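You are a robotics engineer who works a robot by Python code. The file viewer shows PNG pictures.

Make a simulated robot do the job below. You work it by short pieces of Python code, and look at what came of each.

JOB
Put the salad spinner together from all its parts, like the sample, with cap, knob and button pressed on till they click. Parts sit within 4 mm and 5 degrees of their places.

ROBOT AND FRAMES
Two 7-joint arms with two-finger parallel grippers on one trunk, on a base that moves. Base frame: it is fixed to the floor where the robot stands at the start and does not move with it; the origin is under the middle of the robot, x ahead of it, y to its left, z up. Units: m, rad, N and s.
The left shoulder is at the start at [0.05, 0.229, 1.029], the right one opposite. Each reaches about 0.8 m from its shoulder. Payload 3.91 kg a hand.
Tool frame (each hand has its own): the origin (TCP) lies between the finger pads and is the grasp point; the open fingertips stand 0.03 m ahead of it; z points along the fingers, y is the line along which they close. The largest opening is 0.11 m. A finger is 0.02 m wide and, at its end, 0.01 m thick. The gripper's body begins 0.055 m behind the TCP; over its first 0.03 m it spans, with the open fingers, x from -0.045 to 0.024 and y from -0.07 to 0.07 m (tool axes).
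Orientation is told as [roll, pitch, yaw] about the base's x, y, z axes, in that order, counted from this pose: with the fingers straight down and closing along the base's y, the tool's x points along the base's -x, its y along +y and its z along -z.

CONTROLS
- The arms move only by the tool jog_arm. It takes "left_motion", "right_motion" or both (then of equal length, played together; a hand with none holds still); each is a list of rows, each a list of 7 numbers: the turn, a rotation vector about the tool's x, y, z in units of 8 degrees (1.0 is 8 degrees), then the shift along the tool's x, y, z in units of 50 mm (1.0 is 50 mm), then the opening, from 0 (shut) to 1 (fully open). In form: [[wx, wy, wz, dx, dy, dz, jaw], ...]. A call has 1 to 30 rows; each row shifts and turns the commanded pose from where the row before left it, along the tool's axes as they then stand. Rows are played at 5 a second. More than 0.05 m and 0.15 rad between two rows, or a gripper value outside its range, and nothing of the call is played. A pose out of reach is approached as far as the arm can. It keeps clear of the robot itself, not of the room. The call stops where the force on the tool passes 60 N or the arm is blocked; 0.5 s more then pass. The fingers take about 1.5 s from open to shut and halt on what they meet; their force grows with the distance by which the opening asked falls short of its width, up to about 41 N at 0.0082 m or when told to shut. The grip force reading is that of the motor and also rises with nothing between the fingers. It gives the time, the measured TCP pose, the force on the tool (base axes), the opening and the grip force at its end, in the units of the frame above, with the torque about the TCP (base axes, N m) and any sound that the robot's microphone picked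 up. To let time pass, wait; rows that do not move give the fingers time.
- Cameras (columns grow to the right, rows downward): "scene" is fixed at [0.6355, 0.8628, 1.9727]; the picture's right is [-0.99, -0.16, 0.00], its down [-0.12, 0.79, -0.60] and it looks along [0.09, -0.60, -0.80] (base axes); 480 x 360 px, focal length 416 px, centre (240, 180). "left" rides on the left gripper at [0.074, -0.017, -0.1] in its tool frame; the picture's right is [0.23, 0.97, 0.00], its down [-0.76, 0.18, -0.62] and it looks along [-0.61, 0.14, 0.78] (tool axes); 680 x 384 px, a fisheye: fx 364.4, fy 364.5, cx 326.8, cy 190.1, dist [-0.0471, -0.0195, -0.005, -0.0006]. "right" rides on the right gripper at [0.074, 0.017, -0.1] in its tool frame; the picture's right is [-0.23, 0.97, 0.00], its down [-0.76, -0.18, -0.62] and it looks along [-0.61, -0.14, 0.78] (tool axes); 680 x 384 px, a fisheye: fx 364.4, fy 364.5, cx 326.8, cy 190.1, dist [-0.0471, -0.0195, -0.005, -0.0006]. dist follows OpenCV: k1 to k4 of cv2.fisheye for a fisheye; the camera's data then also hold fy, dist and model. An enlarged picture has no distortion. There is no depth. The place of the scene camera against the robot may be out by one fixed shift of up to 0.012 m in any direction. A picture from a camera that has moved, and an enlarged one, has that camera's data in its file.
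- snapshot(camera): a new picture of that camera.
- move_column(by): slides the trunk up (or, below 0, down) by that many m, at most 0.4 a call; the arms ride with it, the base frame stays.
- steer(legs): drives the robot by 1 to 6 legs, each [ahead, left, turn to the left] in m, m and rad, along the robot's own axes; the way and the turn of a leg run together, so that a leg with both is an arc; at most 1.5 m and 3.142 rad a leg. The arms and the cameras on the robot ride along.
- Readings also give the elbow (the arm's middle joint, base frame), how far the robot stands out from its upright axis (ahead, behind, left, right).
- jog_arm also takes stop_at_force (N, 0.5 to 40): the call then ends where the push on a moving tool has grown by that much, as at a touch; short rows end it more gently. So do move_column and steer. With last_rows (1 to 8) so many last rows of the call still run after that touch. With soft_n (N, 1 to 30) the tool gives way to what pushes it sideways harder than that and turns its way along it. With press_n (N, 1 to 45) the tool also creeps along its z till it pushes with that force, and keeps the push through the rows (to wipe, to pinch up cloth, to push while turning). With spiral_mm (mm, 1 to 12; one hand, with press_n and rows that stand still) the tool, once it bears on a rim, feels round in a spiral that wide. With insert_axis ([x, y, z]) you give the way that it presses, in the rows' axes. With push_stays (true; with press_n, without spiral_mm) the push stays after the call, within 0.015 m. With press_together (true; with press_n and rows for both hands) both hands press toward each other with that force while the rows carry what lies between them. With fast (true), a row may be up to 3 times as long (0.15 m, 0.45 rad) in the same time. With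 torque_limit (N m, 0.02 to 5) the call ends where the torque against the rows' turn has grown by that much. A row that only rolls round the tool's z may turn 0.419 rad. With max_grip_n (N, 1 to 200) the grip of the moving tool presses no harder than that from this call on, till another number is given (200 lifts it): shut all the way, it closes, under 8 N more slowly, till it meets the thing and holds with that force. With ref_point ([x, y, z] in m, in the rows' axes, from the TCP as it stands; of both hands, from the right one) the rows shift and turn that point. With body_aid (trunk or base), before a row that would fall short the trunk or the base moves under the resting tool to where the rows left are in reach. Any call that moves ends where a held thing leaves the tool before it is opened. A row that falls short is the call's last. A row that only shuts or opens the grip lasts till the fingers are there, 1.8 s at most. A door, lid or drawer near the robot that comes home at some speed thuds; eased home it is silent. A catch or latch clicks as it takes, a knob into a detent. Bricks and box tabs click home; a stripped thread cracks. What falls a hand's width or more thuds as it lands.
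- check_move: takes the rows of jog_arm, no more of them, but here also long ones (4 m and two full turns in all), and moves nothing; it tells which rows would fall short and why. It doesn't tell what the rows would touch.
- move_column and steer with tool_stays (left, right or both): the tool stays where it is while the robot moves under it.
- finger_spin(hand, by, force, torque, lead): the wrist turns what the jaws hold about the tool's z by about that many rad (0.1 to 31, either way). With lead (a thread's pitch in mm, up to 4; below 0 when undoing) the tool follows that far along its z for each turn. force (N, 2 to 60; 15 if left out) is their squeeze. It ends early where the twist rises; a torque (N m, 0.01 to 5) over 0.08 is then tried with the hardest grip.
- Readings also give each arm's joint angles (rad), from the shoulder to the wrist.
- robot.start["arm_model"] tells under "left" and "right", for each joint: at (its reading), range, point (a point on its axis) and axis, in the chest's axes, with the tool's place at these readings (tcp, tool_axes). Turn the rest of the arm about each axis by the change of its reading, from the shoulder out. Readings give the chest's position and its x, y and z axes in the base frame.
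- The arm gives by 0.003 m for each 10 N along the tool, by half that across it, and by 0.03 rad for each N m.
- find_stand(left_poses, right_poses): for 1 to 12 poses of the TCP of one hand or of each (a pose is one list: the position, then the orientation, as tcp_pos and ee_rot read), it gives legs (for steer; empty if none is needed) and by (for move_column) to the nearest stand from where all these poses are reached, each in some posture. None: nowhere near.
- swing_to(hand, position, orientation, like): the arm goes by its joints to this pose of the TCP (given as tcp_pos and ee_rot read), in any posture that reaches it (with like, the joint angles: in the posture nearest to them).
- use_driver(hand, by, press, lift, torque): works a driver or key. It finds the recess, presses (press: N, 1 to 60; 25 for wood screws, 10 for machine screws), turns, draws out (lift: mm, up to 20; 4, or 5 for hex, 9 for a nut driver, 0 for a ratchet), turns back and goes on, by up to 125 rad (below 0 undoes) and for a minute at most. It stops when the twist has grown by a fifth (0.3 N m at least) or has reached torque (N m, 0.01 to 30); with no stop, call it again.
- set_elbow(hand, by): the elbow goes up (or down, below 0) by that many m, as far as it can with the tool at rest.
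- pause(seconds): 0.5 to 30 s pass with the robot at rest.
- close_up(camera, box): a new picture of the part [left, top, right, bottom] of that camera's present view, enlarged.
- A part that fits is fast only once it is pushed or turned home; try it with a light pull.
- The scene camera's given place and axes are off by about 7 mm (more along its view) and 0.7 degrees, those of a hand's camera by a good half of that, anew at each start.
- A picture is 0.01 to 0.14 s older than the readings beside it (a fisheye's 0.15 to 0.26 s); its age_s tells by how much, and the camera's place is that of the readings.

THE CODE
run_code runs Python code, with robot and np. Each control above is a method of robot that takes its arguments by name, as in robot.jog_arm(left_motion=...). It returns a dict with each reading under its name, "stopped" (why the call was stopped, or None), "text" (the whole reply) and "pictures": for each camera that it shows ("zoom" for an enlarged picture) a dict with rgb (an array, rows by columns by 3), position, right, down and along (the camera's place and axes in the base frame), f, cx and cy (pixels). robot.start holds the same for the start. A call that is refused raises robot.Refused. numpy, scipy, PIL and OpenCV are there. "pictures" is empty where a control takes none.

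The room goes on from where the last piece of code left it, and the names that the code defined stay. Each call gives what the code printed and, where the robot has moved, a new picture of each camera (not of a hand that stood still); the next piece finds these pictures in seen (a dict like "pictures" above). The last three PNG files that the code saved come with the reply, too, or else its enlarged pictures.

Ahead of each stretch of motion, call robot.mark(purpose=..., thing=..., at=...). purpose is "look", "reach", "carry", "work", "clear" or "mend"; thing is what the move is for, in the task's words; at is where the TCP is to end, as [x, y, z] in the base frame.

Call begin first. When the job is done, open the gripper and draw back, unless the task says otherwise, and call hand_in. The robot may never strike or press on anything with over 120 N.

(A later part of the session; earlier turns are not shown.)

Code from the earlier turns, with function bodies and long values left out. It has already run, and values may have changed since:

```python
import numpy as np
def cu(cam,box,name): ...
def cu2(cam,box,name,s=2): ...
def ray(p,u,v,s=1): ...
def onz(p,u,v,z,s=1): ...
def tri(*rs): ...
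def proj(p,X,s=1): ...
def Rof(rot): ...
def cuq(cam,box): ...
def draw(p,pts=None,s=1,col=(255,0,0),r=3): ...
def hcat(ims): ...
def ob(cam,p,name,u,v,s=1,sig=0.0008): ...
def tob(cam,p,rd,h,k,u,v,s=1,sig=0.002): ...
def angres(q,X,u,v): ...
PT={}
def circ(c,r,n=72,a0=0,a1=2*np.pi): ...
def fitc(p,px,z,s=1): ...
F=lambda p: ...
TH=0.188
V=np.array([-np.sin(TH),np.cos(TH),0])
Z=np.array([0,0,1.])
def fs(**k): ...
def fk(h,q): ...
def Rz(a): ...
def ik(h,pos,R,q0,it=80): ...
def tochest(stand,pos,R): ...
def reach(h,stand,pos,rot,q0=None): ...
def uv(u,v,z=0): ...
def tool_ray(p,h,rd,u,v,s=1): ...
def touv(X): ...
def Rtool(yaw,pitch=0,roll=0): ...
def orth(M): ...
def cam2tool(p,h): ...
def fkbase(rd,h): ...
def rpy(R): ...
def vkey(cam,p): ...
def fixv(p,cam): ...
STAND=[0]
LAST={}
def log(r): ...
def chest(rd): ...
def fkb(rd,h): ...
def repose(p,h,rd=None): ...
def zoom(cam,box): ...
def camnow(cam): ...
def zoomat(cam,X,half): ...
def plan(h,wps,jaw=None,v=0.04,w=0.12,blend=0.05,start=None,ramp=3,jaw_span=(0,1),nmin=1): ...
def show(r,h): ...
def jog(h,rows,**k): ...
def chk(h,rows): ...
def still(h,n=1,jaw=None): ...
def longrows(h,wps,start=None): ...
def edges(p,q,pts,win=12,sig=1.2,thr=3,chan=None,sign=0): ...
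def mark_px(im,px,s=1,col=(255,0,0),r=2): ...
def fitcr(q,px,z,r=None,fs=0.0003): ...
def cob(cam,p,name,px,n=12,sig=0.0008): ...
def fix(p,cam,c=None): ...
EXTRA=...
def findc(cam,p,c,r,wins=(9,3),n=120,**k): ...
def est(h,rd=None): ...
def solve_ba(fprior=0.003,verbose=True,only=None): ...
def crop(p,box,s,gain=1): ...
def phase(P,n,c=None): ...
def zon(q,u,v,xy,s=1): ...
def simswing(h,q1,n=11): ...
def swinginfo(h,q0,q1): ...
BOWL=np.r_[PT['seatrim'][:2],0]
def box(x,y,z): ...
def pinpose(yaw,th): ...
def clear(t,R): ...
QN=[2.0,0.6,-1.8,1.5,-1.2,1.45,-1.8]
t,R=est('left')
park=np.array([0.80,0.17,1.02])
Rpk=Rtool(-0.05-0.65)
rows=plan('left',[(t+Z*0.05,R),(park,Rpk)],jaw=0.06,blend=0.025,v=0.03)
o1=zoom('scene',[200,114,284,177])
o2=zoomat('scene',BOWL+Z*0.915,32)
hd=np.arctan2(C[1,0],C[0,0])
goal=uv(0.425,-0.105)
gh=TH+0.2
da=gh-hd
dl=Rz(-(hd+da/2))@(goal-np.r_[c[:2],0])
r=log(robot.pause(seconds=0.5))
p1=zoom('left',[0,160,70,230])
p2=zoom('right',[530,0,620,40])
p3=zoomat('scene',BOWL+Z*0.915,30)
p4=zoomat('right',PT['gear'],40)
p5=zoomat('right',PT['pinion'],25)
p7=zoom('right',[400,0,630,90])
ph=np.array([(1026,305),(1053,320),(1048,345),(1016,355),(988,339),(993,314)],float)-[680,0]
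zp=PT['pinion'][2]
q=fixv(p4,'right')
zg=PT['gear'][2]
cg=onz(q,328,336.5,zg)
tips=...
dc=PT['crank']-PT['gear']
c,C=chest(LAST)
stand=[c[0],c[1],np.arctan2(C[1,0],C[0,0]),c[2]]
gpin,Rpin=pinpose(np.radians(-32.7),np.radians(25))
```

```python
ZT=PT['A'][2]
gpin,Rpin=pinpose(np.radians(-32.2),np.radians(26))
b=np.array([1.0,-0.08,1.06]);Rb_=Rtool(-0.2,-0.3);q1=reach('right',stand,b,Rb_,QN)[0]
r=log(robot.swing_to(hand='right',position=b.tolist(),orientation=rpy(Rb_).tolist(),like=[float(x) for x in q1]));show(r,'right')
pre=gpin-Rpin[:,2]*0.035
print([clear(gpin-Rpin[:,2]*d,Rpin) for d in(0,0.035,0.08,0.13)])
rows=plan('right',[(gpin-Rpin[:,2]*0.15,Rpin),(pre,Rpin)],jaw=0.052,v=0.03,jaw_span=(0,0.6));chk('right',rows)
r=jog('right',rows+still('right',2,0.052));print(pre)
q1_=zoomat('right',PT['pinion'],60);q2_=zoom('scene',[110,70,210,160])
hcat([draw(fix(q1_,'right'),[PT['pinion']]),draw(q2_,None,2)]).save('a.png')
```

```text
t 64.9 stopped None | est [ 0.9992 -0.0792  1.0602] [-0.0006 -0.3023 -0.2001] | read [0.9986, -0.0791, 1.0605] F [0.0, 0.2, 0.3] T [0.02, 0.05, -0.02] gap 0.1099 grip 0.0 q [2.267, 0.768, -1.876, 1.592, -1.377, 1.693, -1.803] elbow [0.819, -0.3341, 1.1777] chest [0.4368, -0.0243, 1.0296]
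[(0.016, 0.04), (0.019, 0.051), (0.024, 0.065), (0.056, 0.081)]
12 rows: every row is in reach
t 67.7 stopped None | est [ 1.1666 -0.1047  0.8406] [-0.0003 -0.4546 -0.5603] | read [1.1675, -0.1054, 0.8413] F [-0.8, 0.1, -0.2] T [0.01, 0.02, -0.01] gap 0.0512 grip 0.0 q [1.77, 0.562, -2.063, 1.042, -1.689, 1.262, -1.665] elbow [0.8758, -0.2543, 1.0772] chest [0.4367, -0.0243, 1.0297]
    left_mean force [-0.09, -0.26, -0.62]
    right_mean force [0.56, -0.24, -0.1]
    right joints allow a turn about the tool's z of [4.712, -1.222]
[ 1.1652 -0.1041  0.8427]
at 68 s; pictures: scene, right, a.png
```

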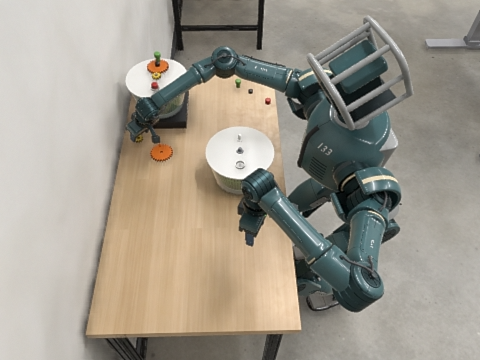

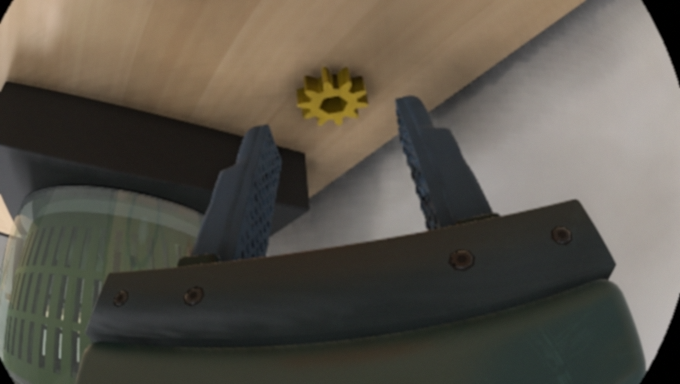

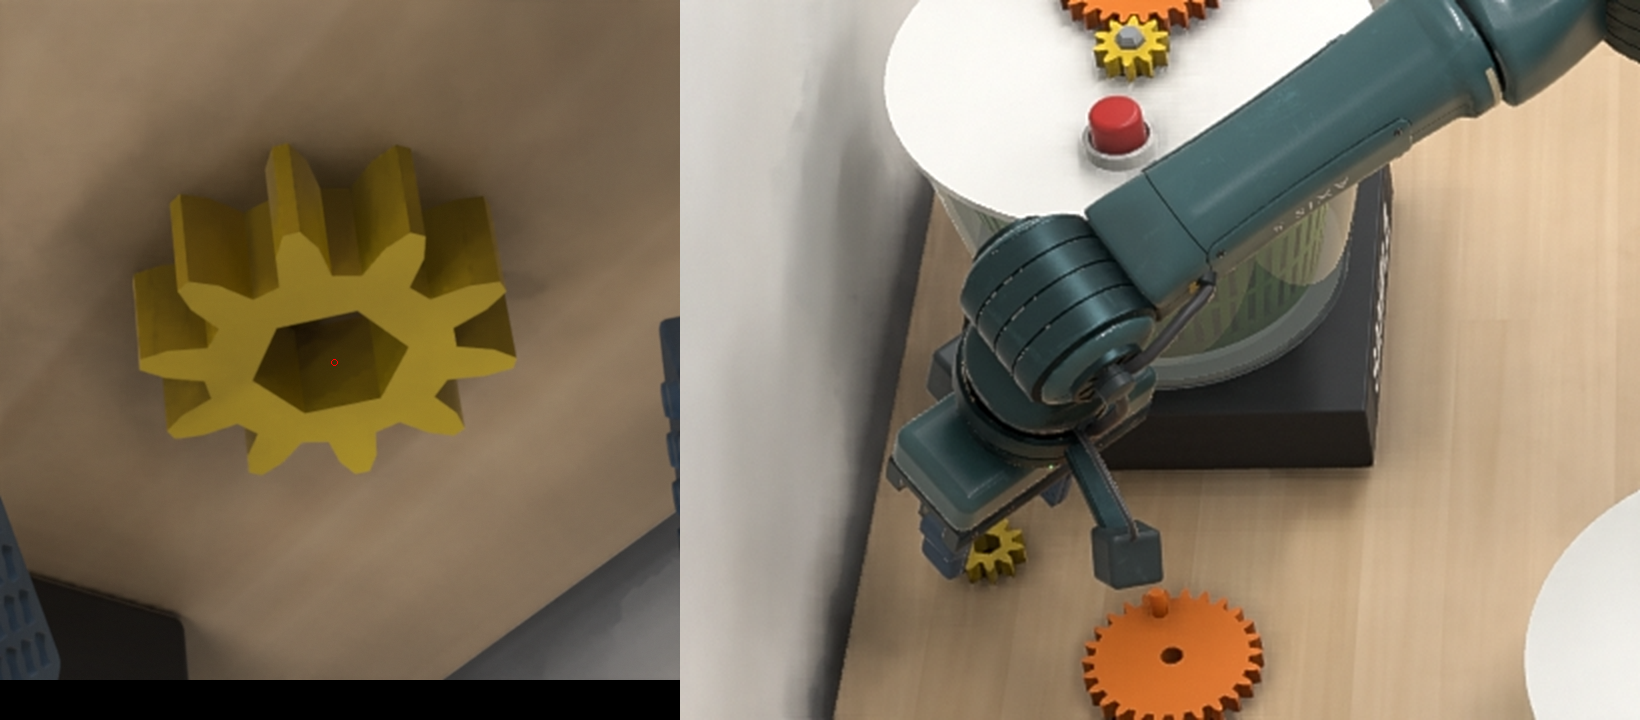

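```python
q=fix(q1_,'right')
ph=np.array([(281,326),(359,311),(408,346),(381,398),(304,413),(253,381)],float)
tp=np.array([(292,233),(417,235),(502,288),(515,361),(461,431),(361,472),(256,473),(170,434),(140,365),(184,286)],float)
hx=phase([onz(q,u,v,0.79) for u,v in ph],6);tt=phase([onz(q,u,v,0.79) for u,v in tp],10);print(hx,tt)
ob('right',q1_,'pinion',*proj(q,hx[2])[0])
a_=onz(q,292,233,0.79);print('thickness',0.79-zon(q,281,145,a_))
PIN=np.r_[tt[2][:2],ZT];gpin,Rpin=pinpose(np.radians(tt[0]-36),np.radians(26))
t,R=est('right')
r=jog('right',plan('right',[(gpin,Rpin)],v=0.006,ramp=1,jaw=0.045),stop_at_force=4);print(gpin)
r=jog('right',still('right',2,0.0),max_grip_n=30)
t,R=est('right');print('low corner',t+R@[0.01,0,0.03])
q3=zoom('right',[275,80,415,220]);tP,RP=t,R
draw(fix(q3,'right'),[PT['pinion']],1.5).save('a.png')
```

```text
(-2.5, 0.0073, array([ 1.1878, -0.1187,  0.79  ])) (4.0, 0.0173, array([ 1.1877, -0.1187,  0.79  ]))
thickness 0.009833991660880503
t 69.5 stopped None | est [ 1.177  -0.1124  0.8134] [ 0.0021 -0.4546 -0.56  ] | read [1.1774, -0.1122, 0.8136] F [-0.1, -0.7, 0.2] T [-0.02, 0.0, -0.04] gap 0.045 grip 0.0 q [1.707, 0.55, -2.063, 0.972, -1.696, 1.206, -1.695] elbow [0.8763, -0.2464, 1.0587] chest [0.4367, -0.0243, 1.0297]
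    right joints allow a turn about the tool's z of [4.712, -1.222]
[ 1.1778 -0.1126  0.8113]
t 70.7 stopped None | est [ 1.1771 -0.1123  0.8135] [ 0.0023 -0.4547 -0.56  ] | read [1.1774, -0.1121, 0.8137] F [-0.1, -0.3, 1.3] T [-0.02, 0.01, 0.0] gap 0.0324 grip 27.1 q [1.707, 0.55, -2.063, 0.972, -1.696, 1.206, -1.695] elbow [0.8763, -0.2464, 1.0587] chest [0.4368, -0.0243, 1.0297]
    left_mean force [-0.3, -0.04, -0.05]
    right_mean force [-0.2, -0.27, -0.22]
    right joints allow a turn about the tool's z of [4.712, -1.222]
low corner [ 1.1807 -0.1145  0.7821]
at 71 s; pictures: scene, right, a.png
```

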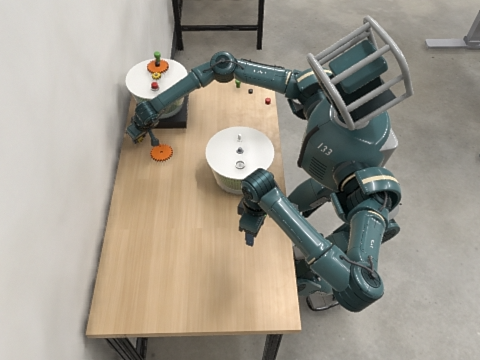

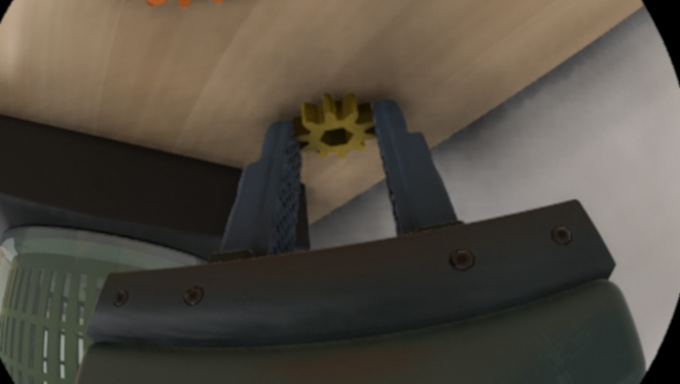

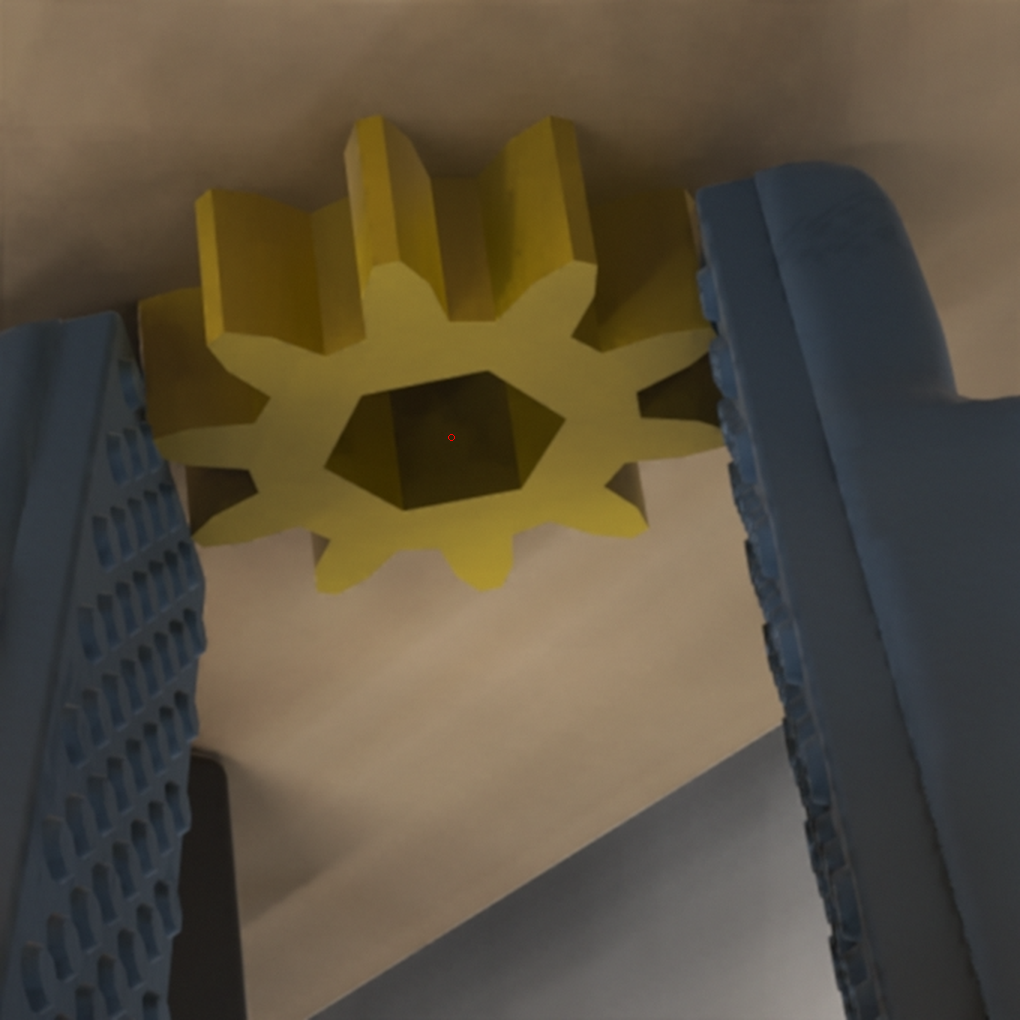

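```python
q=fix(q3,'right')
phx=np.array([(360,396),(488,371),(567,419),(521,488),(403,510),(324,467)],float)/1.5
hx=phase([onz(q,u,v,0.79) for u,v in phx],6);print(hx)
offP=RP.T@(hx[2]-tP);print(offP)
dpsi=np.radians(23.1-hx[0]);Rq=Rz(dpsi)@RP
SH=PT['shaft2']
tg=SH+Z*(0.010+0.016)-Rq@offP
robot.mark(purpose='carry',thing='small gear',at=(tg-Z*0.03).tolist())
w1=tP-RP[:,2]*0.13+Z*0.05
rows=plan('right',[(tP-RP[:,2]*0.07+Z*0.005,RP),(w1+np.array([-0.02,0.01,0.02]),RP),(tg+np.array([0.03,0,0.02]),Rq),(tg,Rq)],v=0.035,blend=0.04)
res=robot.check_move(right_motion=rows+longrows('right',[(tg-Z*0.033,Rq)],start=(tg,Rq)))['text'];print(len(rows),res)
if 'every row' in res:
    r=jog('right',rows+still('right',2),max_grip_n=200);print(tg)
    q4=zoom('right',[265,40,415,190]);q5=zoom('left',[0,165,60,235]);q6=zoomat('scene',SH,30)
    draw(fix(q4,'right'),[SH],1.5).save('a.png');hcat([draw(q5),draw(q6,None,2)]).save('b.png')
```

```text
(-2.2, 0.0073, array([ 1.1881, -0.1192,  0.79  ]))
[-0.0013 -0.      0.0267]
18 every row is in reach
t 74.8 stopped None | est [ 0.7677 -0.0156  0.9756] [ 0.0002 -0.4504 -0.1148] | read [0.7677, -0.0151, 0.9759] F [0.3, 0.0, 0.9] T [0.0, 0.03, 0.02] gap 0.032 grip 40.3 q [2.335, 0.534, -1.759, 2.37, -1.302, 1.559, -0.901] elbow [0.8086, -0.2678, 1.2194] chest [0.4368, -0.0244, 1.0293]
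    left_mean force [-0.31, -0.17, -0.19]
    right_mean force [-0.25, -0.23, -0.82]
    right joints allow a turn about the tool's z of [4.189, -2.094]
[ 0.7687 -0.0161  0.9744]
at 75 s; pictures: scene, right, a.png, b.png
```

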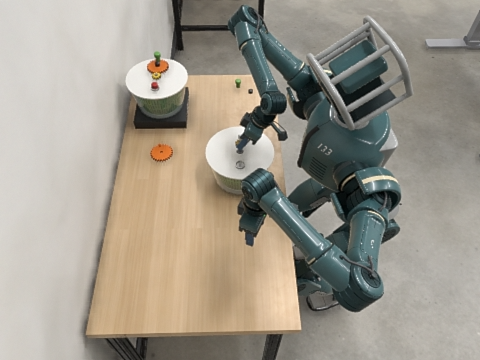

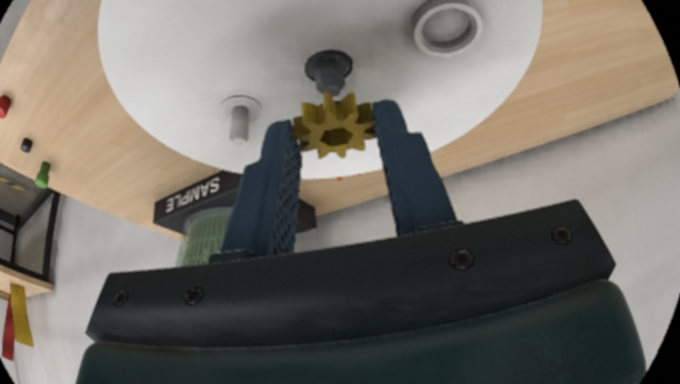

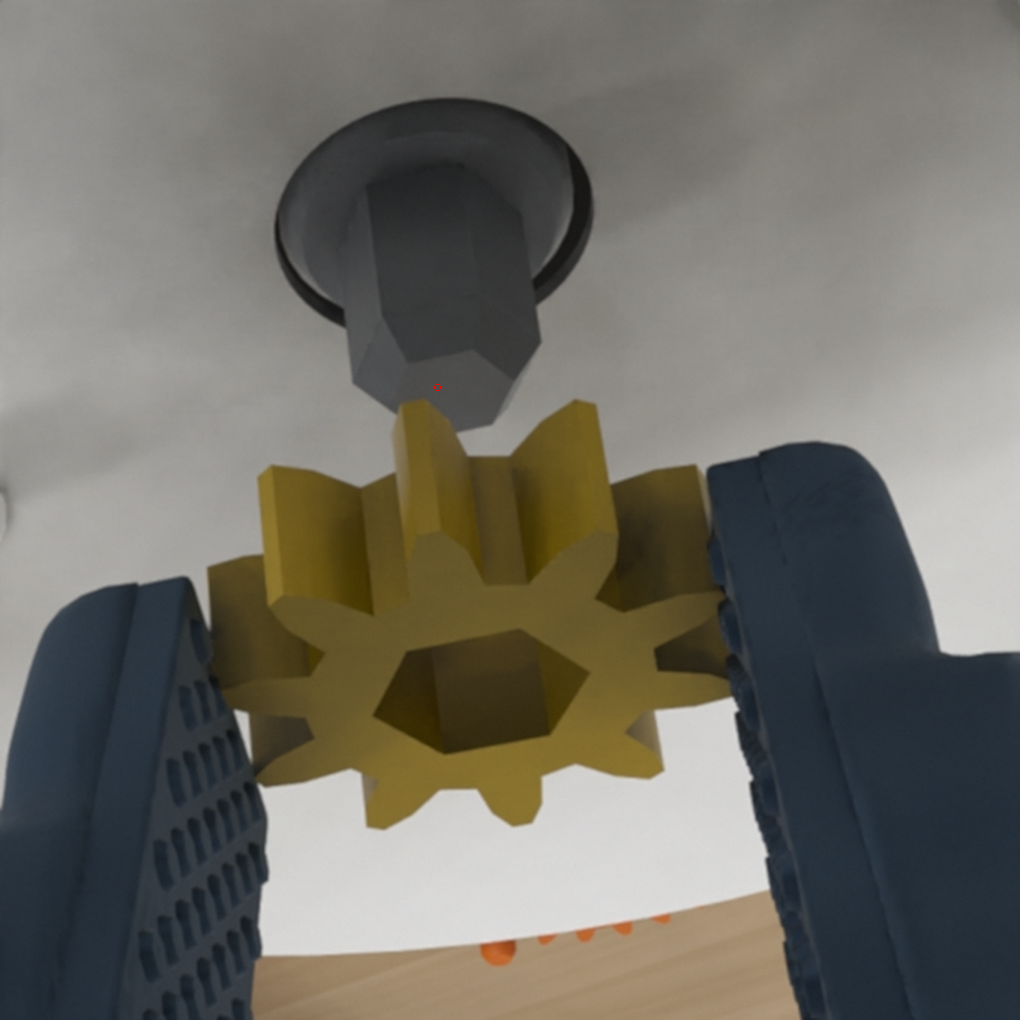

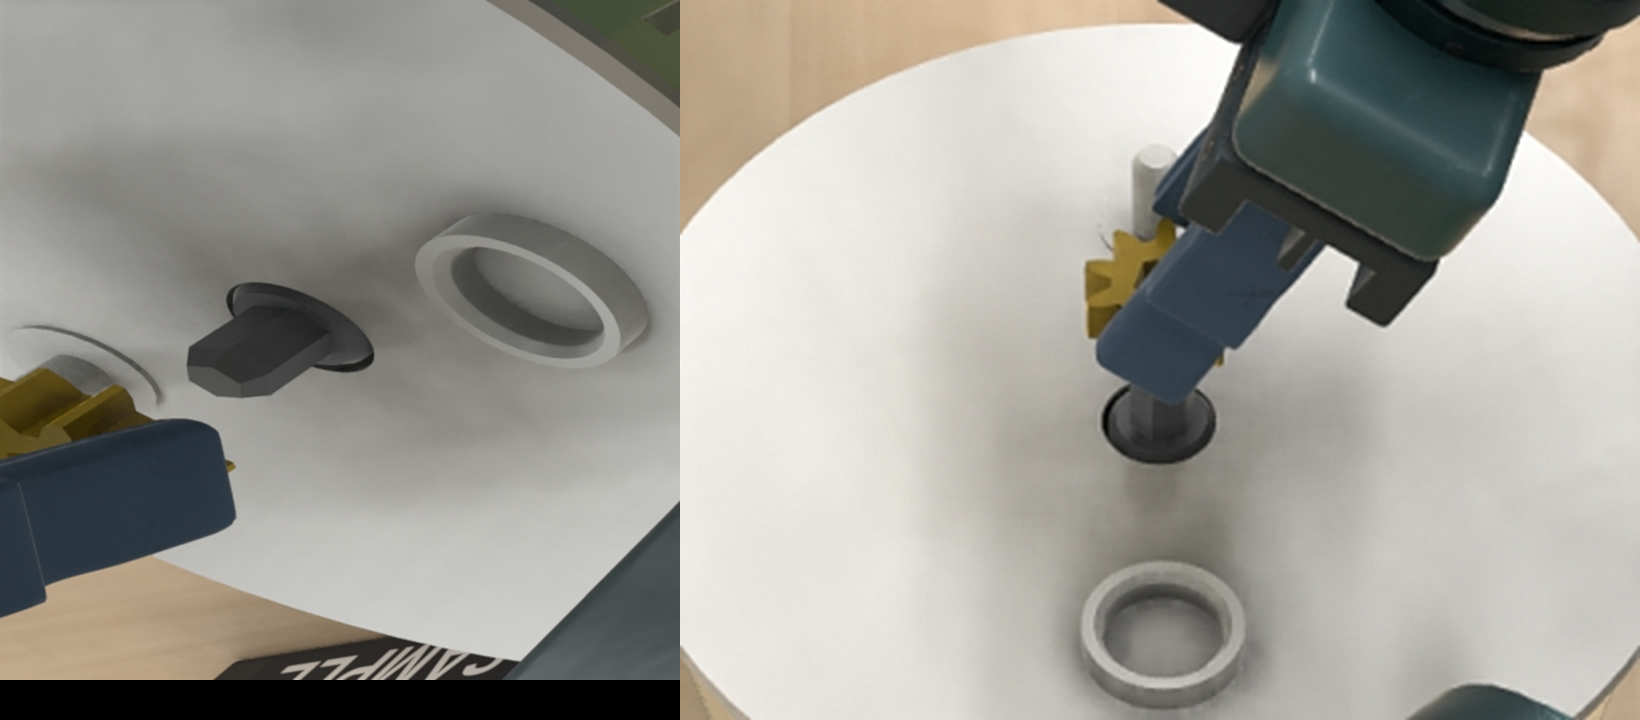

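```python
t,R=est('right');q=fix(q4,'right');zp=(t+R@offP)[2]
ph=np.array([(407,652),(522,629),(590,674),(549,735),(444,754),(373,715)],float)/1.5
hx=phase([onz(q,u,v,zp) for u,v in ph],6);print('pinion',hx,R.T@(hx[2]-t))
sc=onz(q,451,393.5,SH[2],1.5);print('shaft',phase([onz(q,u,v,SH[2],1.5) for u,v in[(408,363),(472,350),(515,379),(494,424)]],6,sc),SH)
a_,b_=onz(q,353,381,SH[2]-0.003,1.5),onz(q,541,342,SH[2]-0.003,1.5);print(phase([a_,b_],6))
d=np.r_[(sc-hx[2])[:2],0];print(d)
d[0]=0.5*d[0]+0.5*0.0013
r=jog('right',plan('right',[(t+d-Z*0.006,R),(t+d-Z*0.015,R)],v=0.004,ramp=1,blend=0.002)+still('right',2));print(t+d-Z*0.015)
t,R=est('right');print('pinion top',t+R@offP)
q4=zoom('right',[265,40,415,190]);q5=zoom('left',[0,165,60,235]);q6=zoomat('scene',SH,30)
draw(fix(q4,'right'),np.r_[circ(PT['hole2'],0.0118,24),[t+R@offP]],1.5).save('a.png');hcat([draw(q5),draw(q6,None,2)]).save('b.png')
```

```text
pinion (22.8, 0.0073, array([ 0.7805, -0.0171,  0.9521])) [-0.0014 -0.      0.0268]
shaft (23.8, 0.0047, array([ 0.7825, -0.0168,  0.9249])) [ 0.7815 -0.0176  0.9249]
(22.5, 0.0069, array([ 0.7825, -0.0168,  0.9219]))
[0.002  0.0003 0.    ]
t 76.1 stopped None | est [ 0.771  -0.0144  0.9603] [ 0.0005 -0.4511 -0.1137] | read [0.7705, -0.0146, 0.9599] F [0.4, -0.3, -0.5] T [0.05, 0.02, -0.02] gap 0.032 grip 40.2 q [2.302, 0.525, -1.789, 2.382, -1.356, 1.539, -0.88] elbow [0.8185, -0.2669, 1.2136] chest [0.4367, -0.0243, 1.0293]
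    left_mean force [0.08, -0.26, 0.01]
    right_mean force [0.1, -0.06, -0.39]
    right joints allow a turn about the tool's z of [4.189, -2.094]
[ 0.7693 -0.0154  0.9606]
pinion top [ 0.7838 -0.0158  0.9368]
at 76 s; pictures: scene, right, a.png, b.png
```

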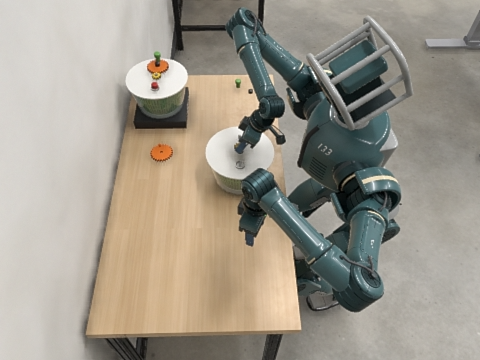

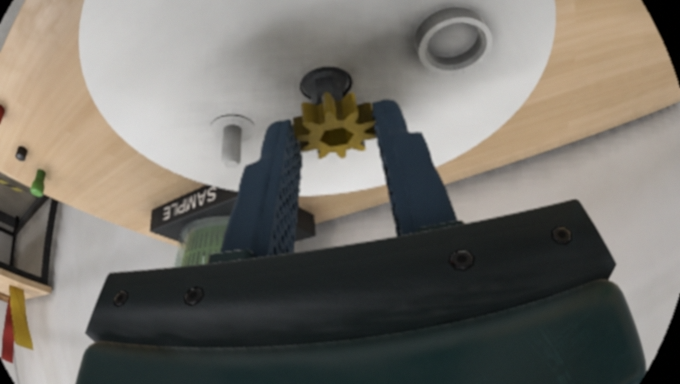

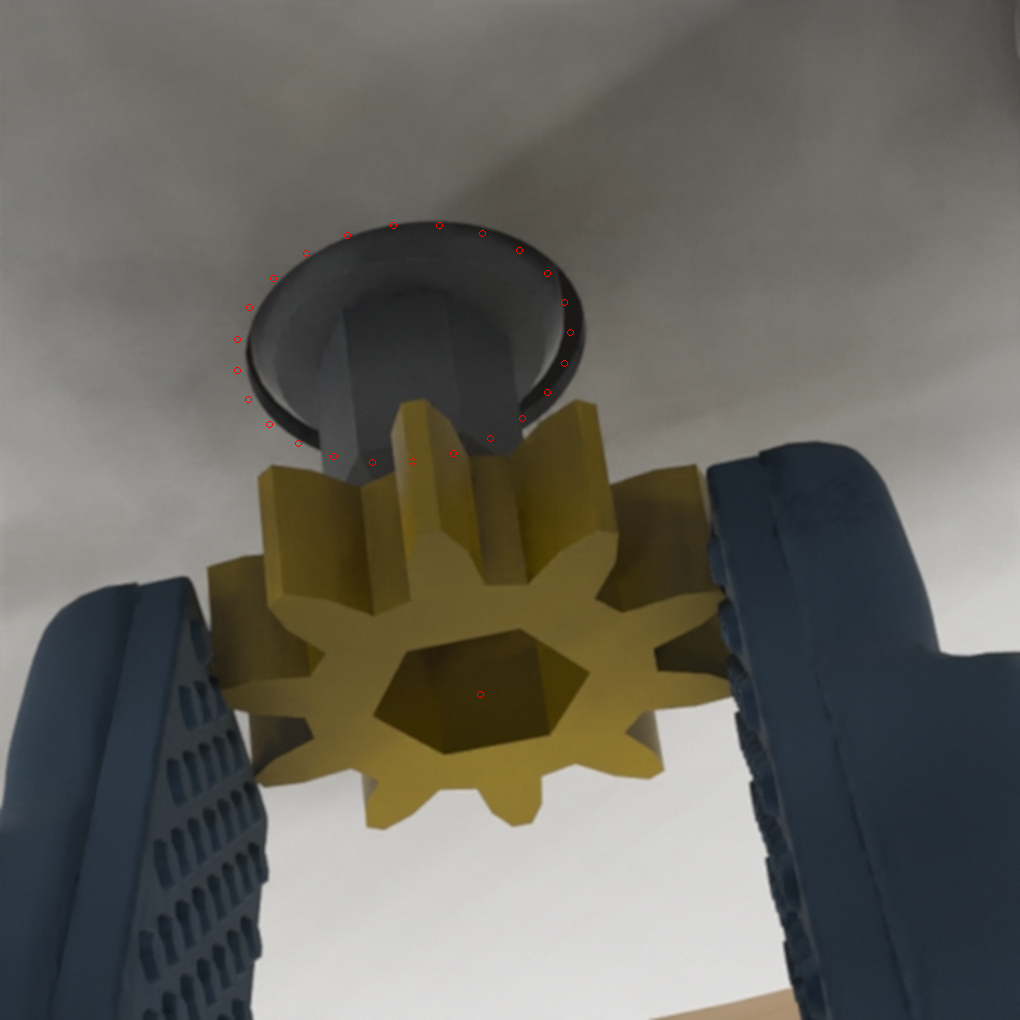

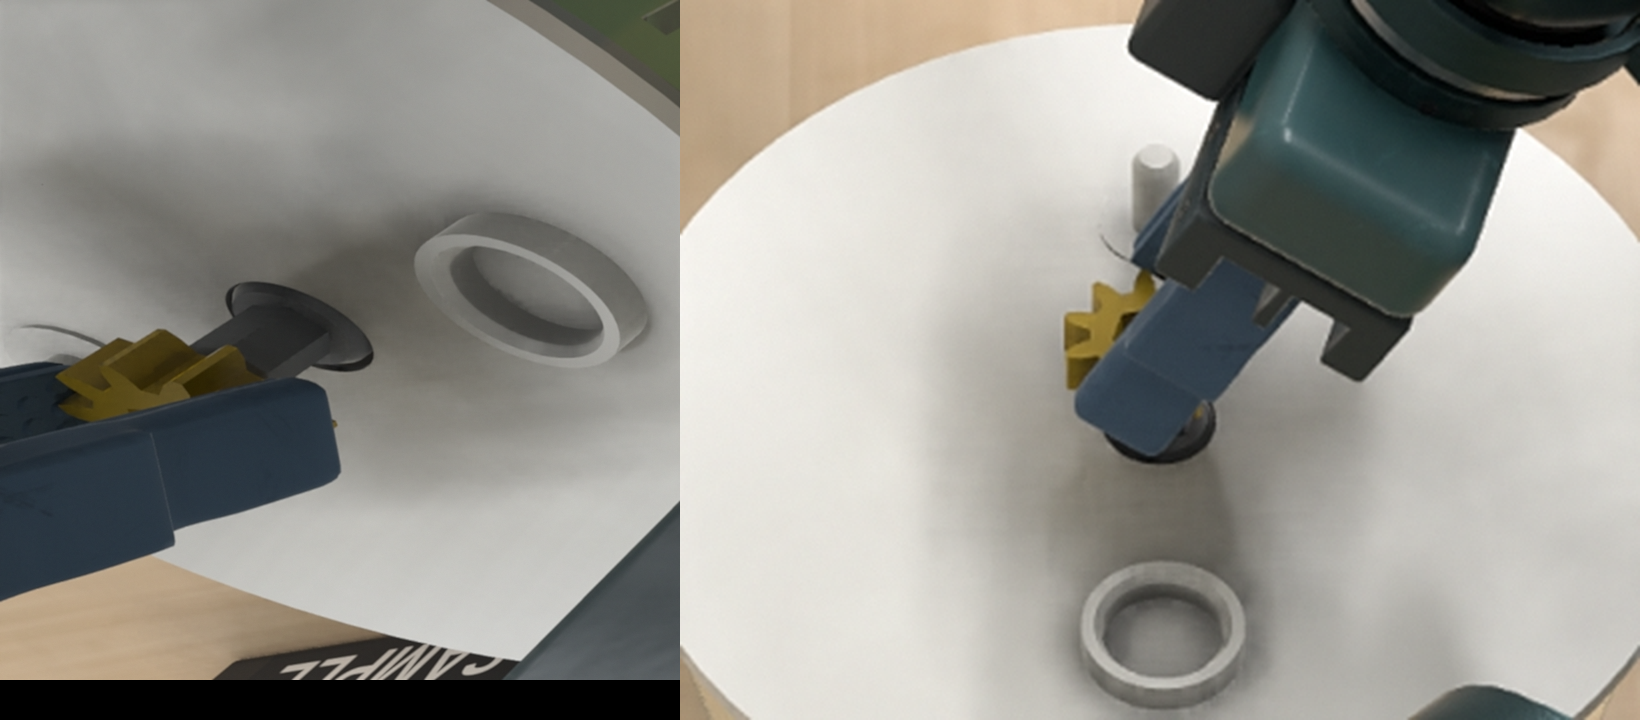

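```python
t,R=est('right')
e,c,rr=findc('right',q4,PT['hole2']+[0,0.0008,0],0.0118,wins=(8,4),n=72,sign=1,thr=3)
print(t+R@offP-c)
d=np.array([-0.0022,-0.0011,0])
r=jog('right',plan('right',[(t+d-Z*0.002,R)],v=0.002,ramp=1)+still('right',2));print(t+d-Z*0.002)
t,R=est('right');print('pinion top',t+R@offP)
q4=zoom('right',[265,40,415,190]);q5=zoom('left',[0,165,60,235]);q6=zoomat('scene',SH,30)
e,c,rr=findc('right',q4,PT['hole2']+[0,0.0008,0],0.0118,wins=(10,4),n=72,sign=1,thr=3);print(t+R@offP-c)
hcat([draw(fix(q4,'right'),[t+R@offP-Z*k*0.005 for k in range(8)]),draw(q6,None,2)]).save('b.png')
```

```text
right circle [ 0.782  -0.0168  0.9085] 0.012 58
[0.0018 0.0009 0.0283]
t 77.0 stopped None | est [ 0.7683 -0.0158  0.9579] [ 0.0003 -0.4503 -0.115 ] | read [0.7681, -0.0161, 0.9579] F [-0.5, -0.9, 0.3] T [0.03, 0.01, 0.0] gap 0.032 grip 40.1 q [2.3, 0.522, -1.789, 2.393, -1.356, 1.536, -0.864] elbow [0.818, -0.2648, 1.2117] chest [0.4368, -0.0243, 1.0293]
    left_mean force [0.24, -0.27, 0.24]
    right_mean force [0.63, 0.35, 0.18]
    right joints allow a turn about the tool's z of [4.189, -2.094]
[ 0.7688 -0.0155  0.9583]
pinion top [ 0.781  -0.0173  0.9344]
right circle [ 0.782  -0.0169  0.9085] 0.012 50
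[-0.001  -0.0004  0.0259]
at 77 s; pictures: scene, b.png
```

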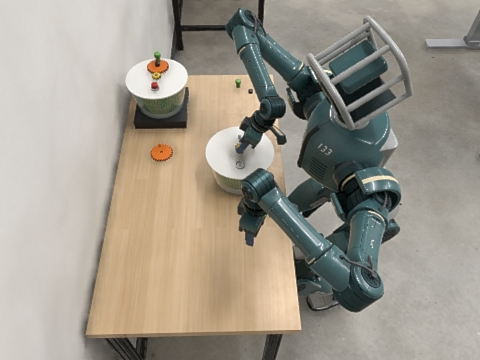

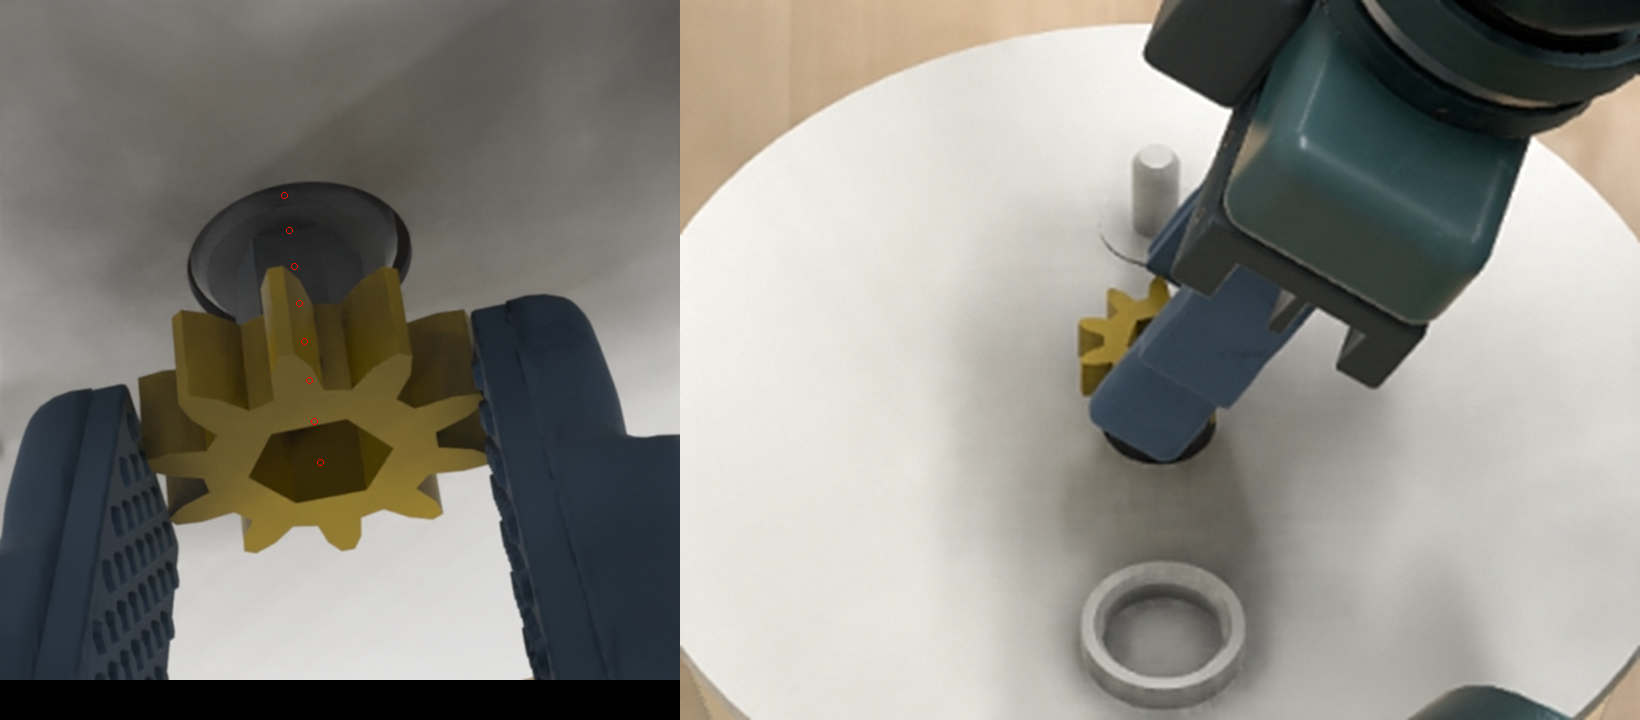

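```python
t,R=est('right')
r=jog('right',plan('right',[(t+[0.0002,0.0002,-0.017],R)],v=0.002,ramp=1),stop_at_force=4)
r=log(robot.pause(seconds=0.5));show(r,'right')
t,R=est('right');print('pinion top',t+R@offP)
q4=zoom('right',[265,40,415,190]);q5=zoom('left',[0,165,60,235]);q6=zoomat('scene',SH,30)
hcat([draw(fix(q4,'right'),[t+R@offP]),draw(q6,None,2)]).save('b.png')
```

```text
t 79.6 stopped stopped in row 9 (right hand): the force on the tool changed by as much as was asked; the commanded pose now lies on the row's line, as far along as the tool got | est [ 0.7679 -0.0156  0.9446] [ 0.0003 -0.4513 -0.1143] | read [0.7675, -0.0154, 0.9452] F [-0.8, 0.9, -0.3] T [0.01, -0.02, 0.01] gap 0.032 grip 40.2 q [2.272, 0.51, -1.813, 2.412, -1.401, 1.52, -0.831] elbow [0.8229, -0.2562, 1.2094] chest [0.4367, -0.0243, 1.0293]
    right joints allow a turn about the tool's z of [4.014, -2.094]
    stopped in row 9 (right hand) the force on the tool changed by as much as was asked; the commanded pose now lies on the row's line, as far along as the tool got
t 80.1 stopped None | est [ 0.7679 -0.0157  0.9444] [-0.0001 -0.4507 -0.1142] | read [0.7675, -0.0154, 0.9452] F [-0.4, -0.1, 0.1] T [0.06, 0.01, -0.02] gap 0.032 grip 40.4 q [2.271, 0.51, -1.813, 2.412, -1.401, 1.52, -0.831] elbow [0.8229, -0.2562, 1.2094] chest [0.4368, -0.0243, 1.0293]
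    left_mean force [-0.13, 0.12, -0.23]
    right_mean force [0.19, 0.12, -0.16]
pinion top [ 0.7806 -0.0172  0.9209]
at 80 s; pictures: scene, right, b.png
```

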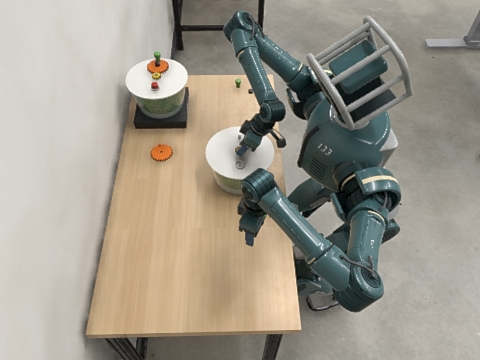

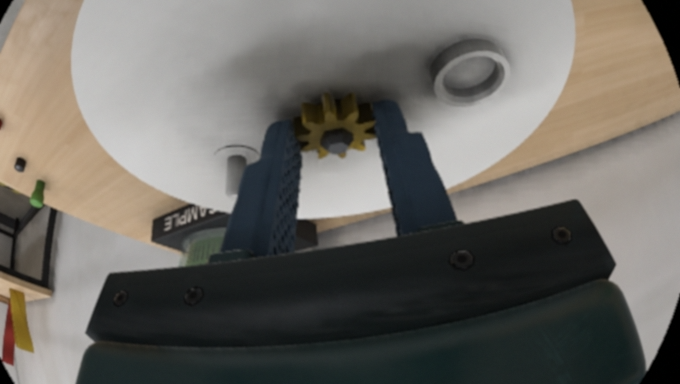

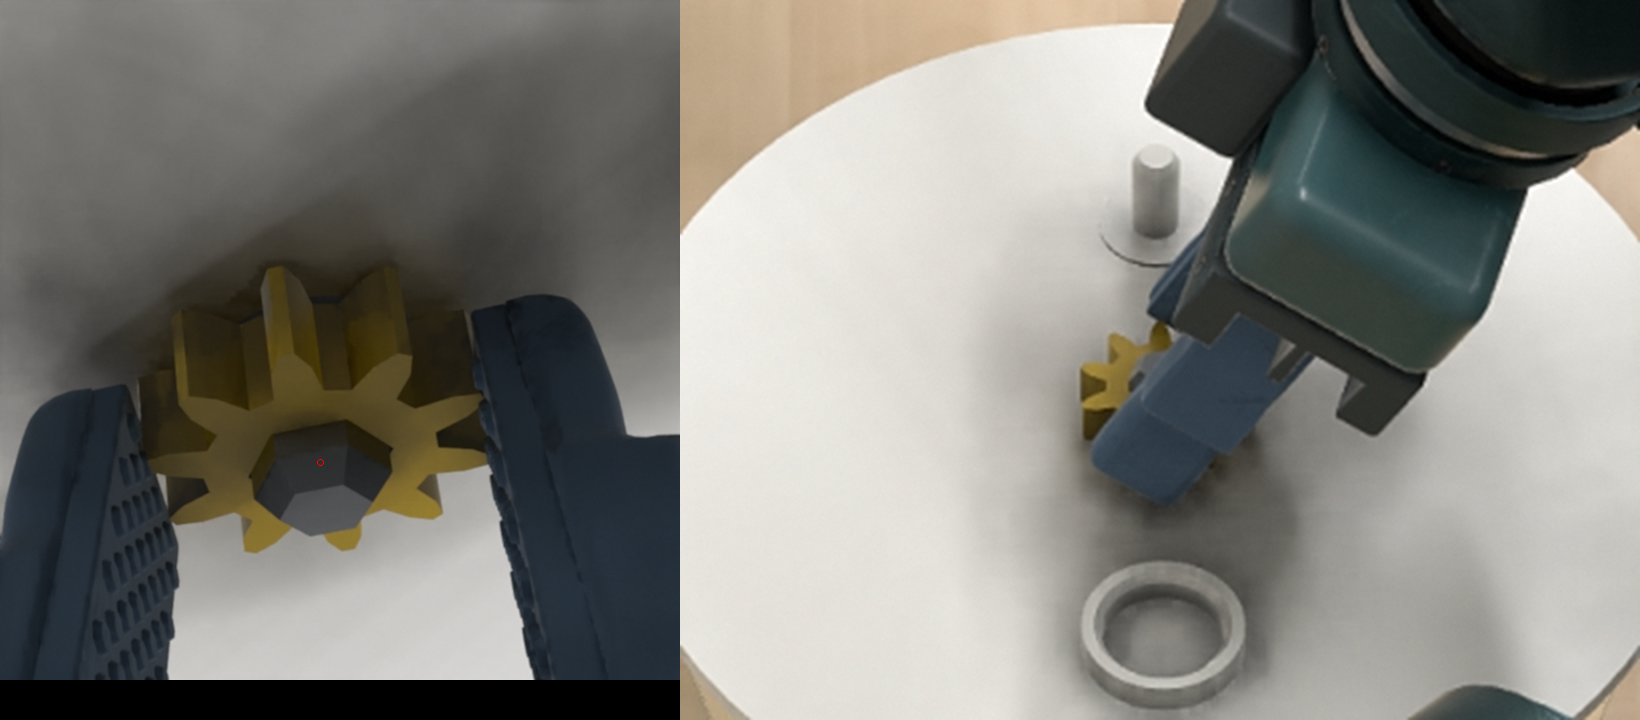

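```python
t,R=est('right')
qa=zoomat('right',PT['axle2']-Z*0.008,40)
robot.mark(purpose='clear',thing='small gear',at=(t+Z*0.05).tolist())
r=jog('right',still('right',1,0.044))
Rg=Rtool(np.radians(-62.8+180-3*13.846-90));gg=np.array([1.0827,-0.0663,0.8118])
robot.mark(purpose='reach',thing='big gear',at=gg.tolist())
rows=plan('right',[(t+Z*0.06,R),(gg+Z*0.16-np.array([0.04,0,0]),Rg),(gg+Z*0.02,Rg)],jaw=0.1,blend=0.04,v=0.035,jaw_span=(0.3,0.8));chk('right',rows)
r=jog('right',rows+still('right',2,0.1));print(gg)
u1=zoom('right',[215,20,455,200]);u2=zoomat('scene',SH,30);u3=zoom('left',[0,165,60,235])
hcat([draw(fix(u1,'right'),[PT['gear'],PT['crank']],1.5),draw(fix(qa,'right'),[PT['axle2'],PT['washer2']])]).save('a.png');hcat([draw(u3),draw(u2,None,2)]).save('b.png')
```

```text
t 80.7 stopped None | est [ 0.7679 -0.0157  0.9444] [-0.0001 -0.4507 -0.1142] | read [0.7675, -0.0154, 0.9452] F [0.0, 1.4, 0.6] T [-0.01, 0.01, -0.01] gap 0.044 grip 0.1 q [2.271, 0.51, -1.813, 2.412, -1.401, 1.52, -0.831] elbow [0.8229, -0.2562, 1.2094] chest [0.4368, -0.0243, 1.0293]
    left_mean force [-0.03, 0.2, -0.1]
    right_mean force [-0.34, -0.15, 0.01]
    right joints allow a turn about the tool's z of [4.014, -2.094]
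16 rows: every row is in reach
t 84.3 stopped None | est [ 1.0835 -0.0674  0.8301] [ 0.0009 -0.0006 -0.2575] | read [1.0831, -0.0667, 0.8289] F [1.4, -0.2, 1.2] T [-0.03, 0.06, 0.03] gap 0.0997 grip 0.0 q [1.749, 0.639, -1.944, 1.141, -1.326, 1.393, -2.039] elbow [0.8694, -0.2783, 1.0694] chest [0.4364, -0.0243, 1.0296]
    left_mean force [0.08, 0.0, 0.36]
    right_mean force [0.0, -0.24, -0.14]
    right joints allow a turn about the tool's z of [5.061, -0.873]
[ 1.0827 -0.0663  0.8118]
at 84 s; pictures: scene, right, a.png, b.png
```

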